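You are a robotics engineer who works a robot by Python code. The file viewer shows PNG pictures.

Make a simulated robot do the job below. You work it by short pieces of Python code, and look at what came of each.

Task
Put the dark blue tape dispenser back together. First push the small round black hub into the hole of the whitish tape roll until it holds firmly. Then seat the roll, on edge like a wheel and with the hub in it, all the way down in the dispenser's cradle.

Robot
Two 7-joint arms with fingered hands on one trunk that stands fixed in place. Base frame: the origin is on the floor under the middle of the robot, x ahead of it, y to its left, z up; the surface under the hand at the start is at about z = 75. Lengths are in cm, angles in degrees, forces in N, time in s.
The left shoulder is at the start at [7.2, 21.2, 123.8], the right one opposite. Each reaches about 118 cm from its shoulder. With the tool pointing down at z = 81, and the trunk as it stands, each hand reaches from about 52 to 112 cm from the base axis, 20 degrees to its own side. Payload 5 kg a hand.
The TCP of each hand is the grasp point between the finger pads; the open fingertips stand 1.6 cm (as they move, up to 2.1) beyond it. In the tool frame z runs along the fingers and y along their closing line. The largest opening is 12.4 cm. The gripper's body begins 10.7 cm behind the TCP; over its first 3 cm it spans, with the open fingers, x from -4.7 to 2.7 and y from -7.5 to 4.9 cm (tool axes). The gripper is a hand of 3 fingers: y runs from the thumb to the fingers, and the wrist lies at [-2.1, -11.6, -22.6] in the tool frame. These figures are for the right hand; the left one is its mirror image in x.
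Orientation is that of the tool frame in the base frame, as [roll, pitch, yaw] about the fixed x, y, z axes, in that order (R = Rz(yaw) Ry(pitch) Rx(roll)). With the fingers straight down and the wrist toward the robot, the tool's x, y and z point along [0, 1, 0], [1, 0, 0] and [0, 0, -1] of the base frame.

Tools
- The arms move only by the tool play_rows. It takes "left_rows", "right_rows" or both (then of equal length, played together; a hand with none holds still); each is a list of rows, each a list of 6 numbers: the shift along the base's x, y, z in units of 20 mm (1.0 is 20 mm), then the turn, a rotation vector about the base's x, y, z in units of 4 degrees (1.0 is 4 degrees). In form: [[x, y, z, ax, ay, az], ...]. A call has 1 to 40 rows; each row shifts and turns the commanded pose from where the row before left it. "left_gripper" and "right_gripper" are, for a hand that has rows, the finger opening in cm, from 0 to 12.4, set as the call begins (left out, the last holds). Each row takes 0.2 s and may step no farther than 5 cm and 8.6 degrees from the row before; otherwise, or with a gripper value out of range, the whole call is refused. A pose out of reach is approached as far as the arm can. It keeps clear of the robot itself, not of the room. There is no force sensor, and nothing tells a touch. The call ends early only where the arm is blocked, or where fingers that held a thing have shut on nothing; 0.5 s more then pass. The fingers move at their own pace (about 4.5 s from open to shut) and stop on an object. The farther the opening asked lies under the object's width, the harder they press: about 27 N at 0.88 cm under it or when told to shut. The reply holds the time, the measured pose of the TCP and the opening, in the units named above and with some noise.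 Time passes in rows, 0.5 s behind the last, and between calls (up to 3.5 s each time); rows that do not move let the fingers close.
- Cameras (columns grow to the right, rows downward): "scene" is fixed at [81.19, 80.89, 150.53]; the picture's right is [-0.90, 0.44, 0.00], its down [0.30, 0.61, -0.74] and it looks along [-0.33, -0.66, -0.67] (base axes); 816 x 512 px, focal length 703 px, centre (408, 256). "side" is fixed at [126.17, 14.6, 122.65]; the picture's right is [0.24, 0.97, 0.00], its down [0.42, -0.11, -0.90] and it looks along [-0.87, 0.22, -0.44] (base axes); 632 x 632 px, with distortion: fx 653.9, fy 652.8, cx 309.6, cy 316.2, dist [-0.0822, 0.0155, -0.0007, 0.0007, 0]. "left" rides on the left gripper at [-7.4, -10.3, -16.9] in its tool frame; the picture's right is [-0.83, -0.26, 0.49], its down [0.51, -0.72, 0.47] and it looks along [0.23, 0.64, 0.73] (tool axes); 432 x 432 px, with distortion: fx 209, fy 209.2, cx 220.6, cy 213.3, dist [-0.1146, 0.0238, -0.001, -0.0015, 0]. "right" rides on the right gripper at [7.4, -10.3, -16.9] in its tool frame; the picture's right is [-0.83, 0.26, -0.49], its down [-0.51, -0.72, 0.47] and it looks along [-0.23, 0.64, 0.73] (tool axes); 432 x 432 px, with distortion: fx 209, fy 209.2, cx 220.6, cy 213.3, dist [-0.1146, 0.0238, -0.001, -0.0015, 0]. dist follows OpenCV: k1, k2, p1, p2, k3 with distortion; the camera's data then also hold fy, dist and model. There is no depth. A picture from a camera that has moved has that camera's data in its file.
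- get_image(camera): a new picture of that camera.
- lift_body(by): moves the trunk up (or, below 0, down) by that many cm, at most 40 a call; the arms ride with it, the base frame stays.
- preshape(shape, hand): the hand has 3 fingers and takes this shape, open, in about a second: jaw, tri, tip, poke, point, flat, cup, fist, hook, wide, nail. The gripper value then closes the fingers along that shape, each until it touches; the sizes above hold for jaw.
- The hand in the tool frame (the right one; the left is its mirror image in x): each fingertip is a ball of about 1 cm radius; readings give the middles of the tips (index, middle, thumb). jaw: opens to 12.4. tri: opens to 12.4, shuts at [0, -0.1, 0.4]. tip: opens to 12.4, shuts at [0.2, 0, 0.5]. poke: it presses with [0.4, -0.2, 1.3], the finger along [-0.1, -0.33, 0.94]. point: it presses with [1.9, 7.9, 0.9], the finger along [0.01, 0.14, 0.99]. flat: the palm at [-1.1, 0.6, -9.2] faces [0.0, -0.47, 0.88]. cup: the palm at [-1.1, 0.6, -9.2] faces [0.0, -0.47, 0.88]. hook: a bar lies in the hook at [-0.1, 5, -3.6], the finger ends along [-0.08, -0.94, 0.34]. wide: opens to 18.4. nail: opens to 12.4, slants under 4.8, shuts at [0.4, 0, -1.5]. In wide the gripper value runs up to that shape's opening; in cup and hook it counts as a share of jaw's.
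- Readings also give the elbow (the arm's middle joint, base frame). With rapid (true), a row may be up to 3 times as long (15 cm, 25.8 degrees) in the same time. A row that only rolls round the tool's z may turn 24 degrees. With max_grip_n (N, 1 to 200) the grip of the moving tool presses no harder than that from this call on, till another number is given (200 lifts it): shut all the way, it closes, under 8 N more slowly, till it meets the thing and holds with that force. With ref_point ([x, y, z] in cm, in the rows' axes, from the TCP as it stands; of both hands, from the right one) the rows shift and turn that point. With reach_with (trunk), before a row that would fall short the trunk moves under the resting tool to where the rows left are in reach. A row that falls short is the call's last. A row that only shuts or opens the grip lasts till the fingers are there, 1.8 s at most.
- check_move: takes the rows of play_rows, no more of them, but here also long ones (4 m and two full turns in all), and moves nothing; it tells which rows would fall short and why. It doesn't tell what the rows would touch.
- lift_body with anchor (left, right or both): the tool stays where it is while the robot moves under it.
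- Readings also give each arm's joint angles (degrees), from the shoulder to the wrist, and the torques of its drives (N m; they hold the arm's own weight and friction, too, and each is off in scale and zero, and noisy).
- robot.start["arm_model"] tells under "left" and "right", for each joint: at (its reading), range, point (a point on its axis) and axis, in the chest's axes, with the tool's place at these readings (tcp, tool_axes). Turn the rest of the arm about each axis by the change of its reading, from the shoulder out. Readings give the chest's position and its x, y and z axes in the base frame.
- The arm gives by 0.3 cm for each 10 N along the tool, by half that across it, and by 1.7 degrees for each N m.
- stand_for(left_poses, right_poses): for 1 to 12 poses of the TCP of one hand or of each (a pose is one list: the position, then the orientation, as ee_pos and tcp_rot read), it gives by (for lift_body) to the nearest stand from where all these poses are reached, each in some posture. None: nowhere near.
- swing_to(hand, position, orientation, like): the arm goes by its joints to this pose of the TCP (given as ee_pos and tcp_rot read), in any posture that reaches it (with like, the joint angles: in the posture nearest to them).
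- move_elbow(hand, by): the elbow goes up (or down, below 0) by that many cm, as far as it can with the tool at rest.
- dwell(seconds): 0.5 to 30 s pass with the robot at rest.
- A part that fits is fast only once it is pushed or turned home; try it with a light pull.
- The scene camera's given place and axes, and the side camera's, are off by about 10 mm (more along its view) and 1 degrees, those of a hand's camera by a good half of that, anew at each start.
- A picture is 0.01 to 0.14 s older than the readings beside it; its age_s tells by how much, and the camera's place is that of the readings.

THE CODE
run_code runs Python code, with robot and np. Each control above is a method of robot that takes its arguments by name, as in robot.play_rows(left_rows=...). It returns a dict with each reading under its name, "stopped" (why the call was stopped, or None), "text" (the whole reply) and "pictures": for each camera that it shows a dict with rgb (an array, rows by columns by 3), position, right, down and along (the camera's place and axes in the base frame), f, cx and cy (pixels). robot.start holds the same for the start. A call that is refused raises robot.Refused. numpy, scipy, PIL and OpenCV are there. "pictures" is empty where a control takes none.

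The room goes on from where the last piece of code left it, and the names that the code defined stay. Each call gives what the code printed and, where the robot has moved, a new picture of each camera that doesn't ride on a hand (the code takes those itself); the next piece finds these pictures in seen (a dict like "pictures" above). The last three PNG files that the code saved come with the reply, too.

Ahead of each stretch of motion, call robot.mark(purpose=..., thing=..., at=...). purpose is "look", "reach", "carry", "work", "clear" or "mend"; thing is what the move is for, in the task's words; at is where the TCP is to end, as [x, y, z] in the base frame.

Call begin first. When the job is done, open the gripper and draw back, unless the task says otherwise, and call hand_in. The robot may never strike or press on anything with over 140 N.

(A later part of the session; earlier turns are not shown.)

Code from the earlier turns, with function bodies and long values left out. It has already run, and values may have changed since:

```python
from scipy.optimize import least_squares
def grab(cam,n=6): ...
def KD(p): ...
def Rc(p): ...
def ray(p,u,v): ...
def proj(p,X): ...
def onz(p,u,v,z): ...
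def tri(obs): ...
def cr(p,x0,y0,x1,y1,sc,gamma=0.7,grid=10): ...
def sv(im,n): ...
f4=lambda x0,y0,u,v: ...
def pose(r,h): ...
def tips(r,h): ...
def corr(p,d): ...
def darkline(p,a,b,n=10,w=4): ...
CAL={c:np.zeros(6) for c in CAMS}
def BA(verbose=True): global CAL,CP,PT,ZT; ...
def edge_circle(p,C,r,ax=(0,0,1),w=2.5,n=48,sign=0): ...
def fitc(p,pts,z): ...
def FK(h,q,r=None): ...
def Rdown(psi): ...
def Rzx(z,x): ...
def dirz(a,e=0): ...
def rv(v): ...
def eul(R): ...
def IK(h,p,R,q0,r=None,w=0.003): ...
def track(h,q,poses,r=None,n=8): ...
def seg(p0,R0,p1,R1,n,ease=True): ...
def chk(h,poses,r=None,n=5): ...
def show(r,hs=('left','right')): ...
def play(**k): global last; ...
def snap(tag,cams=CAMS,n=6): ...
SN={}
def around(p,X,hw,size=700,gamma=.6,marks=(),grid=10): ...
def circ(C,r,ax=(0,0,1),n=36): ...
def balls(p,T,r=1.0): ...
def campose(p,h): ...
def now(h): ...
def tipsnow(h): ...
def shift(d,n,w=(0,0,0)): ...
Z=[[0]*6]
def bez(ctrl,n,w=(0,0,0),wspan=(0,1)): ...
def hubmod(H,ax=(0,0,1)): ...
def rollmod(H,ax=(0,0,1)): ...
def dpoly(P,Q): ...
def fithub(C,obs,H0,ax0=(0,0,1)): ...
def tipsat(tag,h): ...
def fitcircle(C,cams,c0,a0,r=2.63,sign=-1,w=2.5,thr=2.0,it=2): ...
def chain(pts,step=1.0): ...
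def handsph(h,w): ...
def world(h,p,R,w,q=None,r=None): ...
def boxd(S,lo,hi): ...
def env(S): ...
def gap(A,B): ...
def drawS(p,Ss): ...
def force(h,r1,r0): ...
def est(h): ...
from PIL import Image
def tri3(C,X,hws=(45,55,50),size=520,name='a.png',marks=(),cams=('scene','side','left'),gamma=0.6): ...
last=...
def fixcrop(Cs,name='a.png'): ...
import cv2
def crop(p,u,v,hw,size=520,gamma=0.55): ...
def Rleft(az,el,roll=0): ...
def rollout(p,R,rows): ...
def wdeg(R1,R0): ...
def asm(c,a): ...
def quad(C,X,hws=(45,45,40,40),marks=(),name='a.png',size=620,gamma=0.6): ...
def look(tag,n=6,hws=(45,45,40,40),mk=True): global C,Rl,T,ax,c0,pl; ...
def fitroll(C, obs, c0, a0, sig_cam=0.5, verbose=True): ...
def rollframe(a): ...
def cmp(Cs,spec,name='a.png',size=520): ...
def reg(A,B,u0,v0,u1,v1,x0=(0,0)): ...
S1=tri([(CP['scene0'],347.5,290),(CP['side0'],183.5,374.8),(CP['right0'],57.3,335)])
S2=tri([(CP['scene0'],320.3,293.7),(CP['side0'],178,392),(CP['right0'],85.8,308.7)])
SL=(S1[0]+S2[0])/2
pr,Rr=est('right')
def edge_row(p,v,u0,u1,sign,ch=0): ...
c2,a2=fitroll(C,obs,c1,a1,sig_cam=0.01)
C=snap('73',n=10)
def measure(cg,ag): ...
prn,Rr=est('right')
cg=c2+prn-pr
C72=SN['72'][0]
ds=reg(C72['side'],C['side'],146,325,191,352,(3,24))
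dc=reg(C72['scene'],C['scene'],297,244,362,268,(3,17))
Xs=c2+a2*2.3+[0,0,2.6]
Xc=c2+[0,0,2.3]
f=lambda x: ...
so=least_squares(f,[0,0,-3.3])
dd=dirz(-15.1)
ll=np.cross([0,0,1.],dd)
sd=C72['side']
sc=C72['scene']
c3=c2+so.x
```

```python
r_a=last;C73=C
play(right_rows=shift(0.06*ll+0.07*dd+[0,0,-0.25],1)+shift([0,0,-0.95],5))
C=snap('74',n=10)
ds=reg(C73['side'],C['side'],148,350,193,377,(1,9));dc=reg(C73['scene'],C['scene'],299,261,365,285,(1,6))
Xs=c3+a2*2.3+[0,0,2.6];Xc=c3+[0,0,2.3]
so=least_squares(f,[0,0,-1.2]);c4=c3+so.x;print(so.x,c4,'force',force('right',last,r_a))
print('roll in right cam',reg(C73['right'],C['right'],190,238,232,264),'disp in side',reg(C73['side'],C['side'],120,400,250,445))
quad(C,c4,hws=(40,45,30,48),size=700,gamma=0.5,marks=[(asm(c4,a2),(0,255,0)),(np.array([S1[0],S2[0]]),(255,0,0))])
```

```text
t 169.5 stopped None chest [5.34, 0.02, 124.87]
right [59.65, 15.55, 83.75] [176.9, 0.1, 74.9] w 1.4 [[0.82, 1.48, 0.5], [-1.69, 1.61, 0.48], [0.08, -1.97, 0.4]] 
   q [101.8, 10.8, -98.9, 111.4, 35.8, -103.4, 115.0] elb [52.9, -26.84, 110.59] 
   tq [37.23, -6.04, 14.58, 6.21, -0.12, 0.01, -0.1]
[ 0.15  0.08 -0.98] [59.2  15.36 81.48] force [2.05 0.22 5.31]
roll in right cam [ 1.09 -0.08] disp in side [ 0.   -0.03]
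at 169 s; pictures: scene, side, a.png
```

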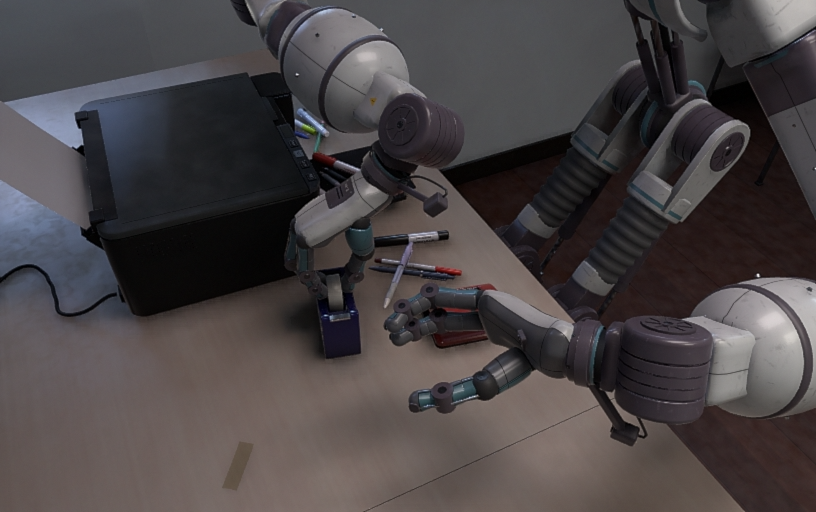

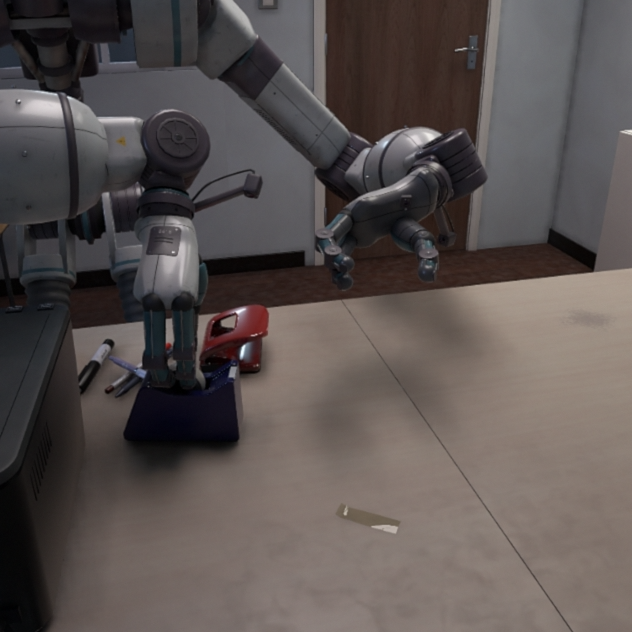

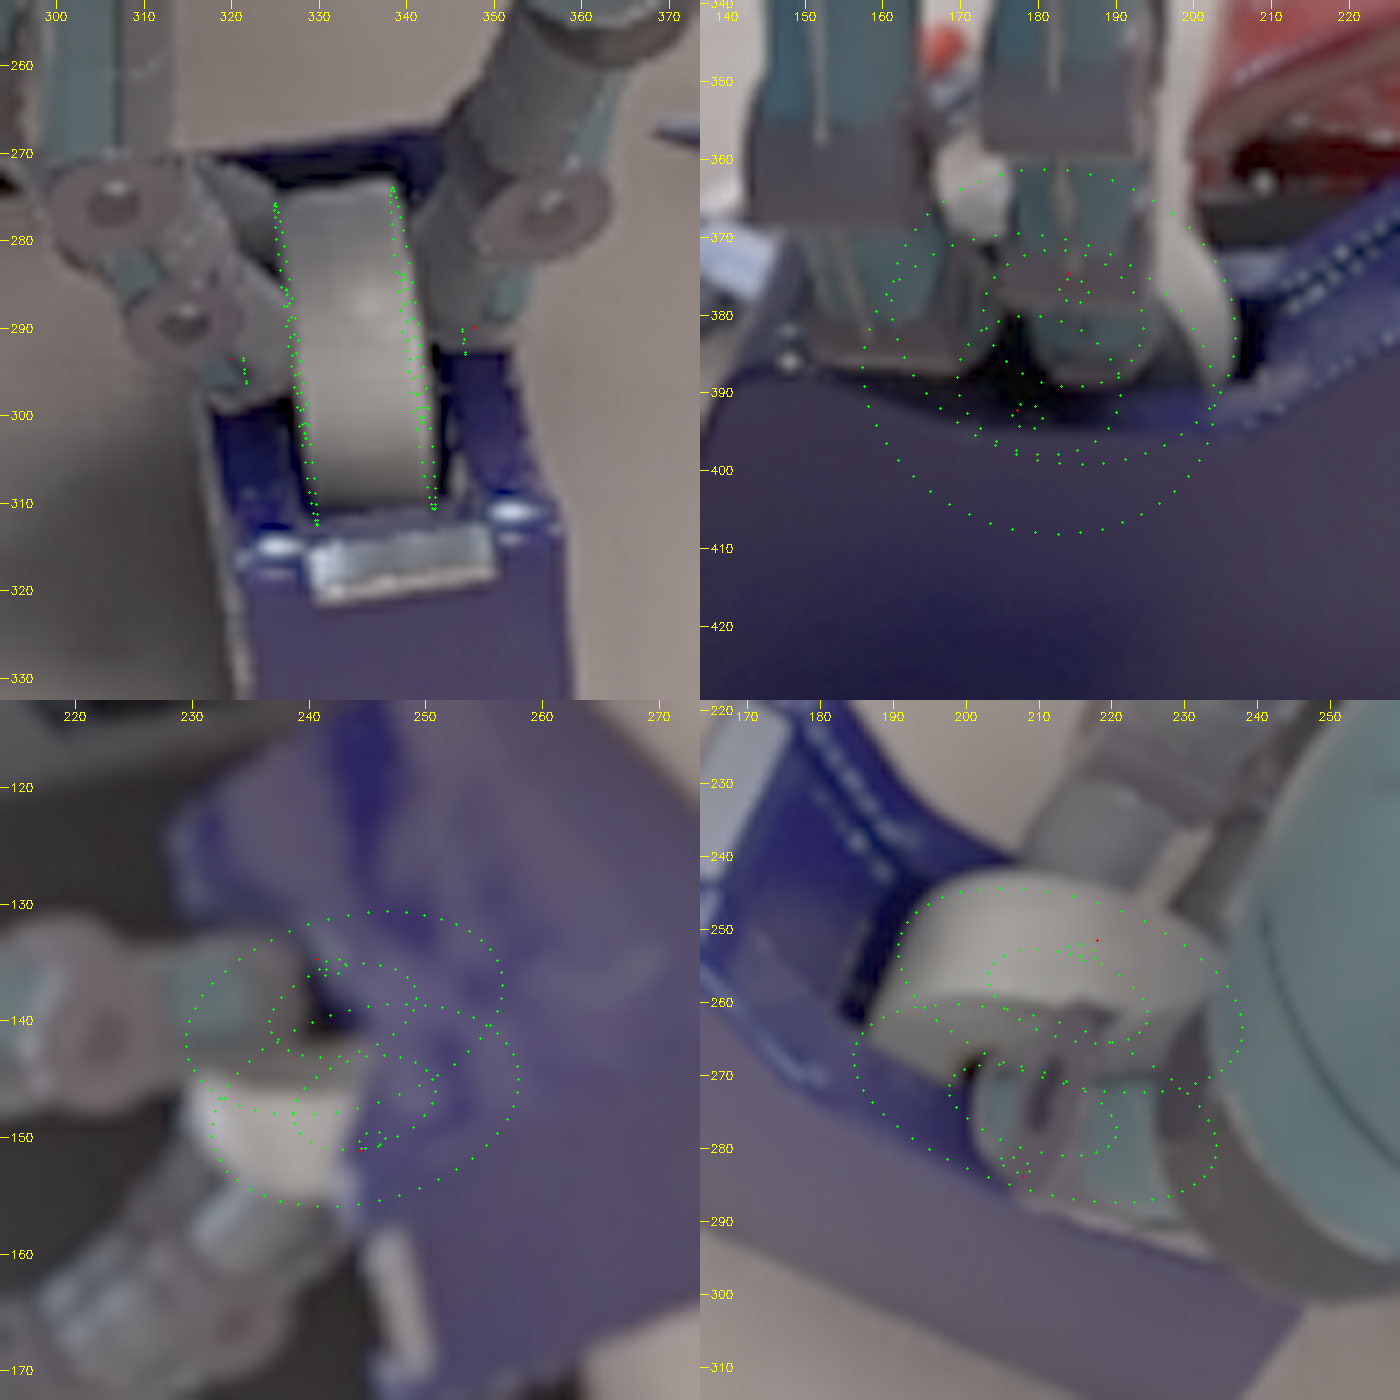

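```python
C=snap('75',n=14)
print('scene roll back edge',reg(C73['scene'],C['scene'],326,266,338,274,(0,5.5)))
print('scene index',reg(C73['scene'],C['scene'],308,276,326,293,(0,5.5)),'thumb',reg(C73['scene'],C['scene'],343,262,365,284,(0,5.5)))
print('left roll',reg(C73['left'],C['left'],222,148,236,157,(4.6,-1)),'left thumb',reg(C73['left'],C['left'],208,129,228,147,(4.6,-1)))
print('side roll front',reg(C73['side'],C['side'],195,366,206,380,(1,7)),'side middle',reg(C73['side'],C['side'],146,352,170,376,(1,8)),'side index',reg(C73['side'],C['side'],175,350,193,378,(1,8)))
print('right roll',reg(C73['right'],C['right'],190,244,208,262),reg(C73['right'],C['right'],208,238,234,252),'index',reg(C73['right'],C['right'],206,222,230,240),'thumb',reg(C73['right'],C['right'],204,262,226,284))
cmp([C73,C],[('scene',334,288,32),('side',180,376,32),('left',234,145,22)])
print(tipsnow('right'),(tipsnow('right')-SL)@np.c_[dd,ll,[0,0,1]])
im=crop(C72['side'],181,381,20,800,0.35);Image.fromarray(im).save('b.png')
```

```text
scene roll back edge [-0.96  9.27]
scene index [-0.4   5.83] thumb [-0.48  6.  ]
left roll [ 4.59 -1.1 ] left thumb [ 5.61 -0.98]
side roll front [0.98 8.13] side middle [1.44 7.82] side index [1.85 7.92]
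right roll [ 0.85 -0.29] [0.18 0.25] index [-0.03  0.04] thumb [-0.44 -0.51]
[[61.25 15.93 83.4 ]
 [60.71 13.47 83.44]
 [57.72 16.12 83.32]] [[ 1.83  1.18  1.72]
 [ 1.96 -1.33  1.76]
 [-1.62  0.44  1.64]]
at 169 s; pictures: a.png, b.png
```

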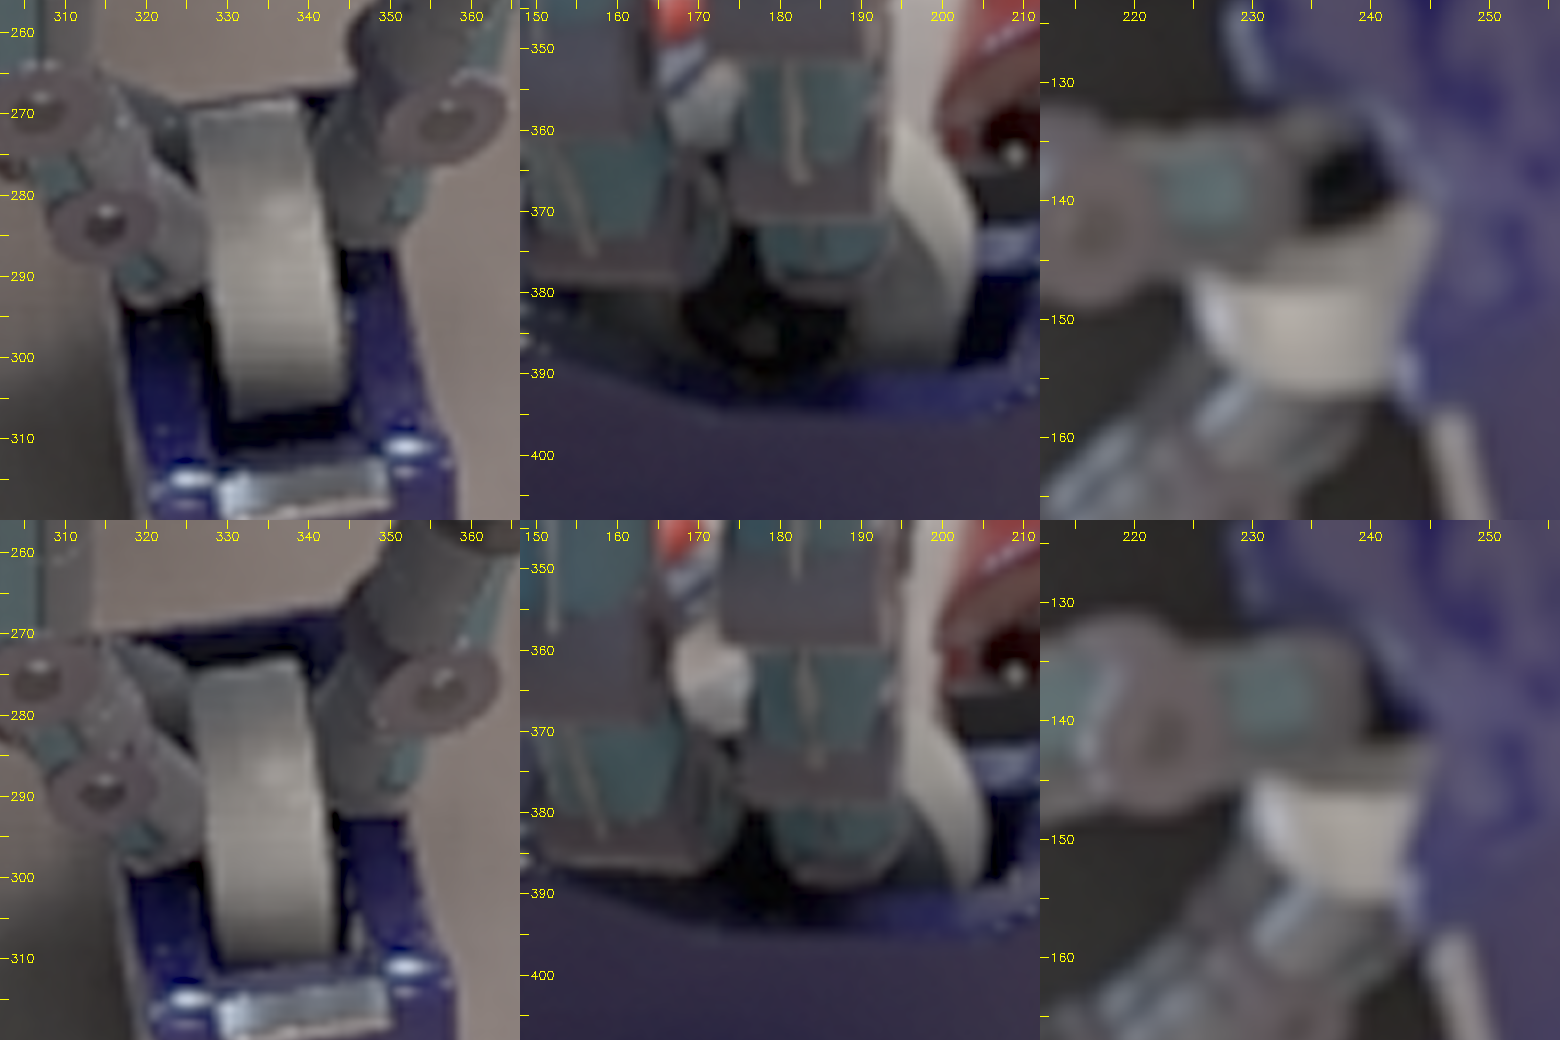

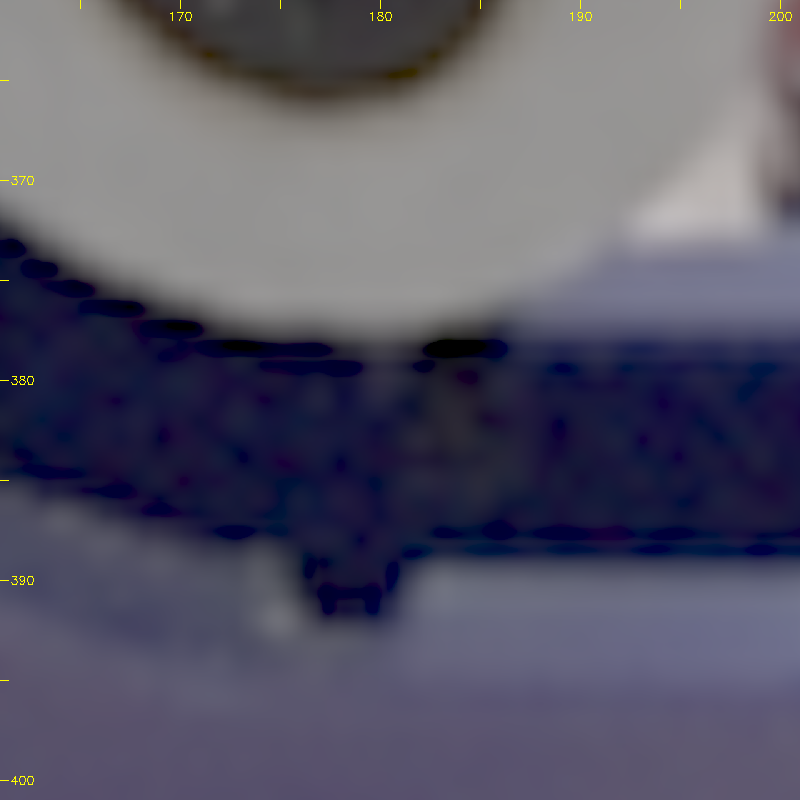

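```python
P=S2[0]-0.6*dd-[0,0,0.5]
out=[]
for t,(D,r) in SN.items():
    for k in ('left','right'):
        if k not in D: continue
        p=D[k];v=P-np.array(p['position'])
        if v@np.array(p['along'])<=0.5*np.linalg.norm(v): continue
        u=proj(p,P[None])[0]
        if 10<u[0]<422 and 10<u[1]<422: out.append((t,k,round(np.linalg.norm(v)),u.round().tolist(),(-v@np.c_[dd,ll,[0,0,1]]).round().tolist()))
for o in out:
    if o[1]=='left' or int(o[0])>59 or o[0]=='1': print(o)
```

```text
('1', 'left', 37, [171.0, 166.0], [-19.0, 27.0, 18.0])
('1', 'right', 34, [87.0, 314.0], [-2.0, -2.0, 34.0])
('2', 'left', 35, [151.0, 149.0], [-19.0, 27.0, 13.0])
('3', 'left', 35, [152.0, 150.0], [-19.0, 27.0, 14.0])
('4', 'left', 33, [245.0, 138.0], [-5.0, 26.0, 19.0])
('5', 'left', 31, [227.0, 145.0], [-17.0, 19.0, 17.0])
('6', 'left', 29, [209.0, 125.0], [-18.0, 19.0, 12.0])
('7', 'left', 28, [208.0, 124.0], [-18.0, 18.0, 12.0])
('8', 'left', 28, [207.0, 119.0], [-16.0, 18.0, 13.0])
('9', 'left', 39, [318.0, 214.0], [-10.0, 31.0, 20.0])
('10', 'left', 33, [326.0, 188.0], [-11.0, 29.0, 14.0])
('11', 'left', 32, [325.0, 179.0], [-11.0, 28.0, 12.0])
('12', 'left', 32, [325.0, 179.0], [-11.0, 28.0, 12.0])
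('13', 'left', 22, [219.0, 36.0], [-11.0, 18.0, 6.0])
('14', 'left', 22, [198.0, 33.0], [-12.0, 18.0, 4.0])
('15', 'left', 22, [194.0, 32.0], [-12.0, 18.0, 4.0])
('16', 'left', 22, [195.0, 32.0], [-12.0, 18.0, 4.0])
('17', 'left', 27, [345.0, 128.0], [-4.0, 20.0, 18.0])
('18', 'left', 24, [337.0, 79.0], [-4.0, 20.0, 12.0])
('19', 'left', 24, [337.0, 90.0], [-4.0, 20.0, 13.0])
('20', 'left', 25, [340.0, 94.0], [-4.0, 20.0, 14.0])
('21', 'left', 24, [339.0, 87.0], [-4.0, 20.0, 13.0])
('22', 'left', 24, [376.0, 129.0], [-1.0, 17.0, 16.0])
('23', 'left', 23, [372.0, 123.0], [-1.0, 17.0, 16.0])
('24', 'left', 23, [375.0, 122.0], [-1.0, 17.0, 16.0])
('25', 'left', 24, [337.0, 78.0], [-4.0, 20.0, 12.0])
('26', 'left', 25, [343.0, 92.0], [-4.0, 20.0, 14.0])
('27', 'left', 26, [343.0, 108.0], [-4.0, 20.0, 16.0])
('28', 'left', 30, [266.0, 72.0], [-13.0, 24.0, 12.0])
('29', 'left', 34, [393.0, 314.0], [-3.0, 28.0, 20.0])
('30', 'left', 28, [421.0, 302.0], [-2.0, 25.0, 14.0])
('31', 'left', 27, [406.0, 307.0], [-2.0, 23.0, 14.0])
('32', 'left', 26, [413.0, 289.0], [-2.0, 23.0, 13.0])
('33', 'left', 26, [413.0, 292.0], [-2.0, 23.0, 13.0])
('34', 'left', 31, [181.0, 79.0], [-21.0, 22.0, 5.0])
('35', 'left', 31, [176.0, 79.0], [-21.0, 22.0, 4.0])
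('36', 'left', 31, [176.0, 80.0], [-21.0, 22.0, 4.0])
('37', 'left', 31, [175.0, 78.0], [-21.0, 22.0, 4.0])
('38', 'left', 30, [187.0, 85.0], [-20.0, 21.0, 5.0])
('39', 'left', 30, [184.0, 86.0], [-20.0, 21.0, 5.0])
('40', 'left', 30, [185.0, 86.0], [-21.0, 22.0, 5.0])
('53', 'left', 33, [273.0, 99.0], [-14.0, 25.0, 17.0])
('54', 'left', 32, [262.0, 72.0], [-14.0, 25.0, 12.0])
('55', 'left', 32, [261.0, 71.0], [-14.0, 25.0, 12.0])
('56', 'left', 32, [263.0, 78.0], [-14.0, 25.0, 13.0])
('57', 'left', 32, [264.0, 82.0], [-14.0, 25.0, 14.0])
('58', 'left', 32, [264.0, 82.0], [-14.0, 25.0, 14.0])
('59', 'left', 32, [262.0, 77.0], [-14.0, 25.0, 13.0])
('60', 'left', 32, [266.0, 83.0], [-14.0, 25.0, 14.0])
('60', 'right', 34, [87.0, 315.0], [-2.0, -2.0, 34.0])
('61', 'left', 28, [260.0, 153.0], [-17.0, 21.0, 8.0])
('61', 'right', 39, [229.0, 329.0], [-8.0, 19.0, 33.0])
('62', 'left', 28, [260.0, 153.0], [-17.0, 21.0, 8.0])
('62', 'right', 34, [248.0, 328.0], [-8.0, 19.0, 28.0])
('63', 'left', 28, [260.0, 153.0], [-17.0, 21.0, 8.0])
('63', 'right', 34, [247.0, 330.0], [-8.0, 18.0, 28.0])
('64', 'left', 28, [259.0, 153.0], [-17.0, 21.0, 8.0])
('64', 'right', 34, [248.0, 330.0], [-8.0, 19.0, 28.0])
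('65', 'left', 28, [259.0, 153.0], [-17.0, 21.0, 8.0])
('65', 'right', 34, [248.0, 330.0], [-8.0, 19.0, 28.0])
('66', 'left', 26, [249.0, 135.0], [-16.0, 21.0, 3.0])
('66', 'right', 34, [247.0, 331.0], [-8.0, 18.0, 28.0])
('67', 'left', 26, [248.0, 136.0], [-16.0, 21.0, 3.0])
('67', 'right', 32, [247.0, 326.0], [-8.0, 17.0, 26.0])
('68', 'left', 26, [248.0, 136.0], [-16.0, 21.0, 3.0])
('68', 'right', 33, [249.0, 321.0], [-9.0, 18.0, 27.0])
('69', 'left', 26, [248.0, 136.0], [-16.0, 21.0, 3.0])
('69', 'right', 34, [247.0, 331.0], [-7.0, 19.0, 28.0])
('70', 'left', 26, [248.0, 136.0], [-16.0, 21.0, 3.0])
('70', 'right', 34, [245.0, 330.0], [-8.0, 18.0, 28.0])
('71', 'left', 26, [248.0, 136.0], [-16.0, 21.0, 3.0])
('71', 'right', 34, [245.0, 330.0], [-8.0, 18.0, 28.0])
('72', 'left', 43, [251.0, 144.0], [-26.0, 33.0, 9.0])
('72', 'right', 27, [202.0, 269.0], [-12.0, 8.0, 23.0])
('73', 'left', 43, [251.0, 144.0], [-26.0, 33.0, 9.0])
('73', 'right', 25, [215.0, 259.0], [-12.0, 8.0, 20.0])
('74', 'left', 43, [251.0, 145.0], [-26.0, 33.0, 9.0])
('74', 'right', 24, [218.0, 259.0], [-12.0, 8.0, 19.0])
('75', 'left', 43, [251.0, 145.0], [-26.0, 33.0, 9.0])
('75', 'right', 24, [218.0, 259.0], [-12.0, 8.0, 19.0])
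at 169 s; pictures: none, as the robot has not moved
```

```python
def cal(t,k): return corr(SN[t][0][k],CAL[k])
def avg(ts,k):
    p=cal(ts[0],k);p=dict(p);p['rgb']=np.mean([SN[t][0][k]['rgb'] for t in ts],0);return p
def stretch(p,X,hw,size=520,hi=70,marks=None):
    u,v=proj(p,X[None])[0];q=dict(p);q['rgb']=np.clip(p['rgb']*255/hi,0,255)
    o=crop(q,u,v,hw,size,0.7);k=size/(2*hw)
    if marks is not None:
        for a,b in proj(p,marks): cv2.circle(o,(int((a-u+hw)*k),int((b-v+hw)*k)),2,(255,0,0),-1)
    return o
mk2=np.array([SL+1.15*dd+0.6*ll-[0,0,h] for h in (0,.5,1,1.5,2)]);mk1=np.array([SL-1.28*dd+0.6*ll-[0,0,h] for h in (0,.5,1,1.5,2)])
A=[stretch(cal('5','left'),P,22,marks=mk2),stretch(cal('6','left'),P,22,marks=mk2),stretch(cal('8','left'),P,22,marks=mk2)]
B=[stretch(avg([str(i) for i in range(41,61)],'side'),mk1[1],22,marks=mk1,hi=40),stretch(avg([str(i) for i in range(41,61)],'scene'),SL,26,marks=mk1,hi=50),stretch(avg([str(i) for i in range(53,61)],'right'),SL,34,marks=mk2,hi=70)]
Image.fromarray(np.vstack([np.hstack(A),np.hstack(B)])).save('a.png')
```

```text
at 169 s; pictures: a.png
```

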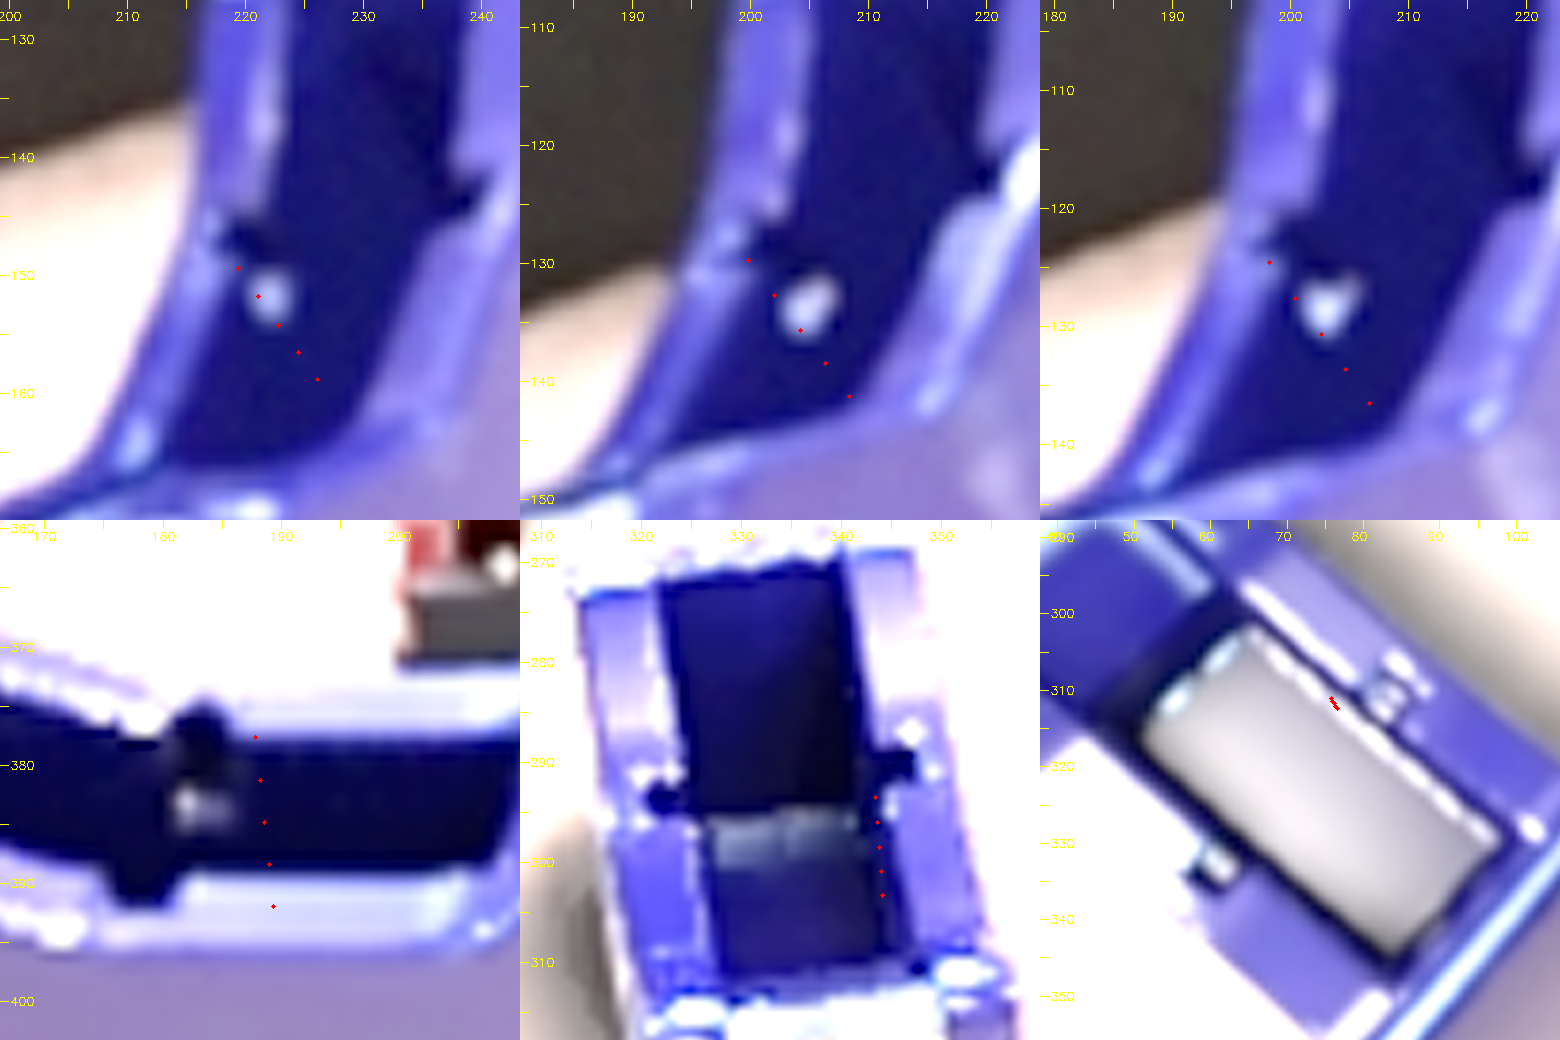

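```python
def axoff(C):
    o=[]
    for v in (299,302,305):
        a=edge_row(C['scene'],v,325,333,1,0);b=edge_row(C['scene'],v,339,347,-1,0)
        a0=edge_row(sc,v,324,331,-1,2);b0=edge_row(sc,v,341,348,1,2);o.append(-((a+b)-(a0+b0))/2/7.3)
    return np.round(o,2)
print(axoff(C73),axoff(C))
C75=C
robot.mark(purpose='work',thing='tape roll into the cradle',at=[59.5,15.55,83.3])
play(right_rows=shift(-0.13*dd,2))
C=snap('76',n=10)
print(axoff(C),'force',force('right',last,r_a))
print('left roll',reg(C75['left'],C['left'],227,147,240,156,(1,0)),'left thumb',reg(C75['left'],C['left'],212,129,232,147,(1,0)),'disp',reg(C73['side'],C['side'],120,400,250,445),reg(C73['scene'],C['scene'],318,312,365,360))
cmp([C75,C],[('scene',334,288,32),('side',180,376,32),('left',234,145,22)])
```

```text
[-0.14 -0.12 -0.06] [0.03 0.08 0.15]
t 170.4 stopped None chest [5.35, 0.03, 124.86]
right [59.4, 15.53, 83.56] [176.9, 0.0, 74.9] w 1.56 [[0.82, 1.48, 0.5], [-1.61, 1.47, 0.36], [-0.01, -2.0, 0.41]] 
   q [101.7, 10.7, -99.0, 111.6, 35.7, -103.6, 115.2] elb [53.22, -26.36, 110.72] 
   tq [36.1, -4.86, 16.1, 4.76, -0.65, 0.2, -0.21]
[-0.13 -0.06 -0.01] force [-0.76 -0.82  6.09]
left roll [-0.41 -1.15] left thumb [-0.36 -1.42] disp [-0.01 -0.03] [ 0.02 -0.03]
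at 170 s; pictures: scene, side, a.png
```

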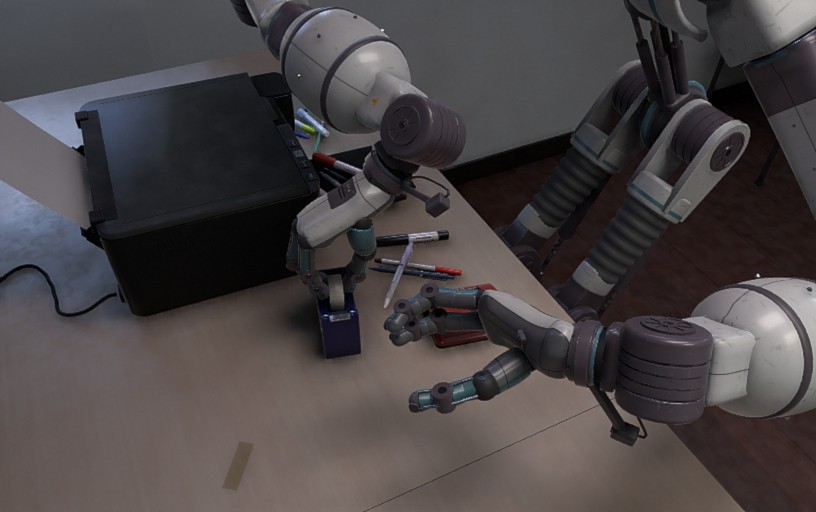

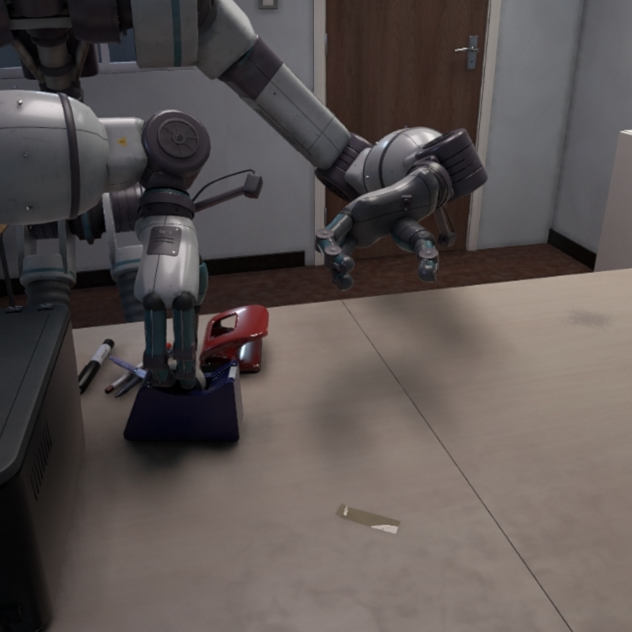

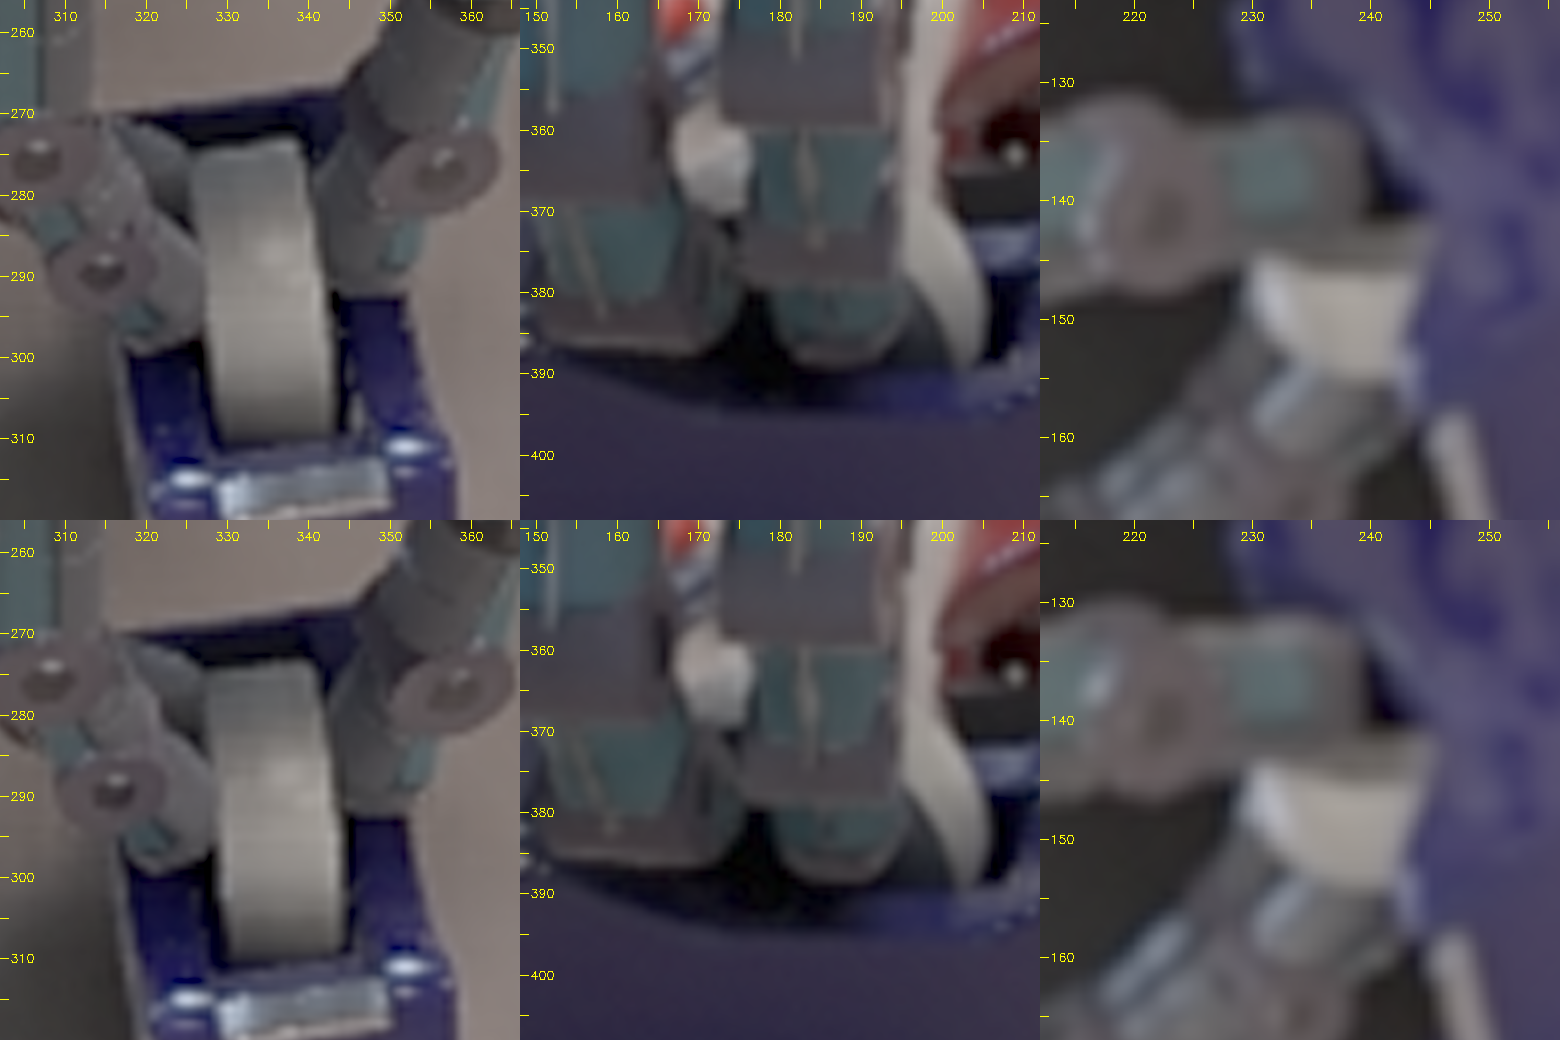

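```python
C76=C
def rep(Ca,Cb):
    print('axoff',axoff(Cb),'force',force('right',last,r_a))
    print('left roll',reg(Ca['left'],Cb['left'],227,146,240,155,(0,0)),'left thumb',reg(Ca['left'],Cb['left'],212,129,232,147,(0,0)))
    print('side roll front',reg(Ca['side'],Cb['side'],197,377,208,388),'index',reg(Ca['side'],Cb['side'],177,358,195,386),'scene roll top',reg(Ca['scene'],Cb['scene'],329,271,340,278),'scene thumb',reg(Ca['scene'],Cb['scene'],346,266,367,290))
    print('disp',reg(C73['side'],Cb['side'],120,400,250,445),reg(C73['scene'],Cb['scene'],318,312,365,360))
    cmp([Ca,Cb],[('scene',334,288,32),('side',180,376,32),('left',234,145,22)])
play(right_rows=shift(-0.16*ll+0.04*dd,3))
C=snap('77',n=10)
rep(C76,C)
```

```text
t 171.5 stopped None chest [5.34, 0.05, 124.87]
right [59.44, 15.5, 83.58] [177.0, 0.2, 74.9] w 1.35 [[0.82, 1.48, 0.5], [-1.55, 1.5, 0.43], [0.01, -2.07, 0.44]] 
   q [101.7, 10.8, -98.9, 111.6, 35.7, -103.5, 115.1] elb [53.11, -26.66, 110.91] 
   tq [37.03, -2.91, 14.42, 4.22, -0.5, -0.34, -0.25]
axoff [-0.13 -0.04  0.01] force [-1.38  1.6   7.35]
left roll [ 0.2  -0.03] left thumb [0.11 0.15]
side roll front [-0.14  0.15] index [ 0.07 -0.1 ] scene roll top [-1.12  0.16] scene thumb [-0.23 -0.12]
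disp [-0.02 -0.03] [ 0.01 -0.03]
at 172 s; pictures: scene, side, a.png
```

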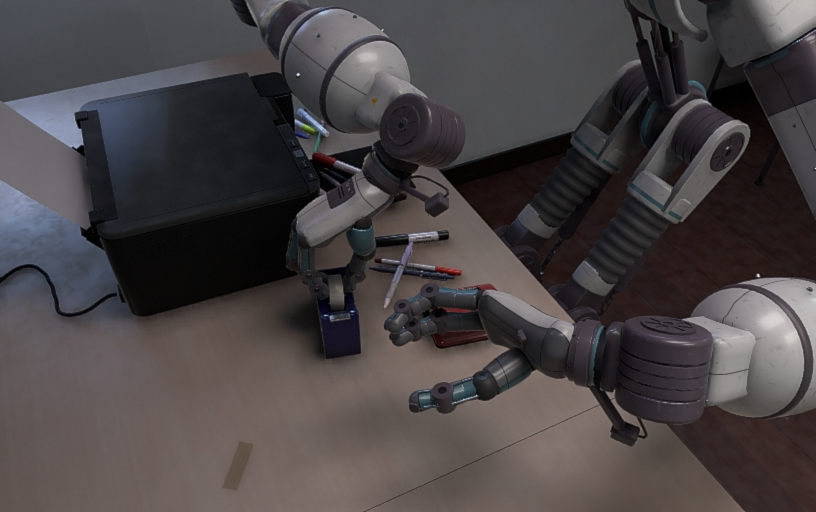

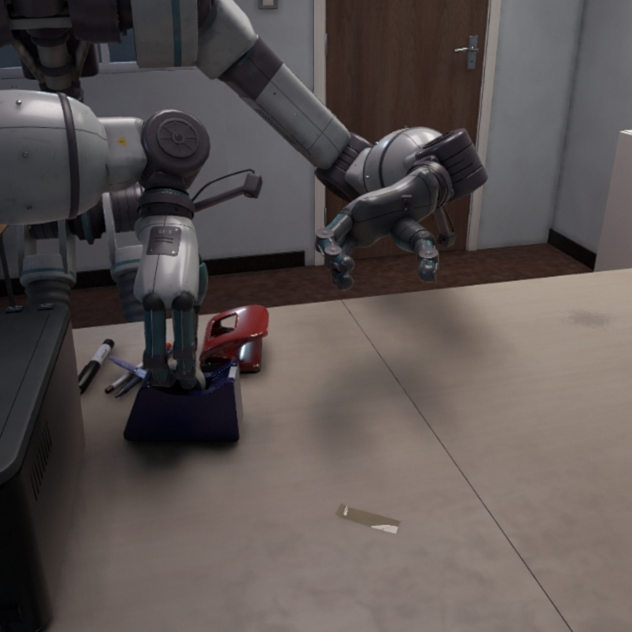

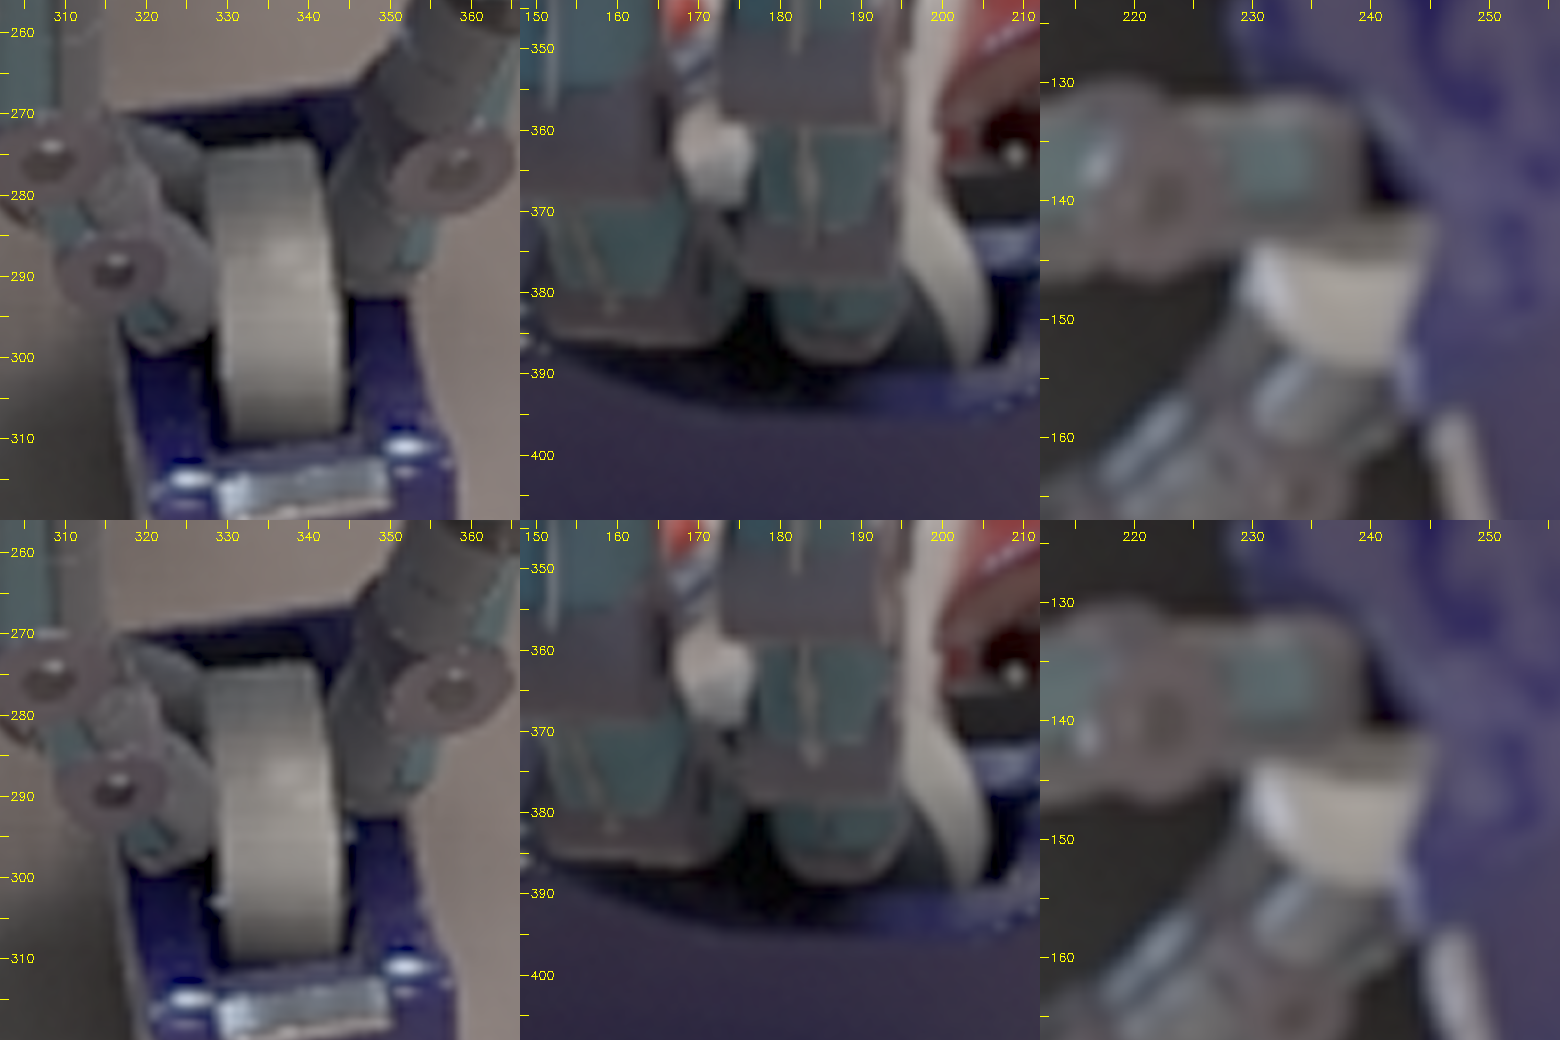

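```python
C77=C
robot.mark(purpose='carry',thing='tape roll with hub',at=[59.5,15.55,83.65])
play(right_rows=shift(0.16*ll+[0,0,0.22],1)+Z*3,right_gripper=2.9)
C=snap('78',n=10)
rep(C77,C)
```

```text
t 172.9 stopped None chest [5.36, 0.03, 124.87]
right [59.33, 15.59, 83.71] [177.2, 0.1, 75.0] w 3.11 [[0.84, 2.36, 0.6], [-1.49, 2.68, 0.38], [0.04, -2.58, 0.24]] 
   q [101.6, 10.8, -98.7, 111.6, 35.8, -103.6, 115.1] elb [53.11, -26.66, 110.91] 
   tq [38.63, -3.99, 16.79, 5.7, -1.19, -0.31, 0.03]
axoff [-0.02  0.    0.04] force [-0.68  0.55  1.88]
left roll [ 3.41 -0.83] left thumb [-1.19 -2.98]
side roll front [-0.18  3.09] index [-1.73  2.92] scene roll top [0.71 2.41] scene thumb [ 4.49 -1.13]
disp [-0.02 -0.03] [ 0.   -0.03]
at 173 s; pictures: scene, side, a.png
```

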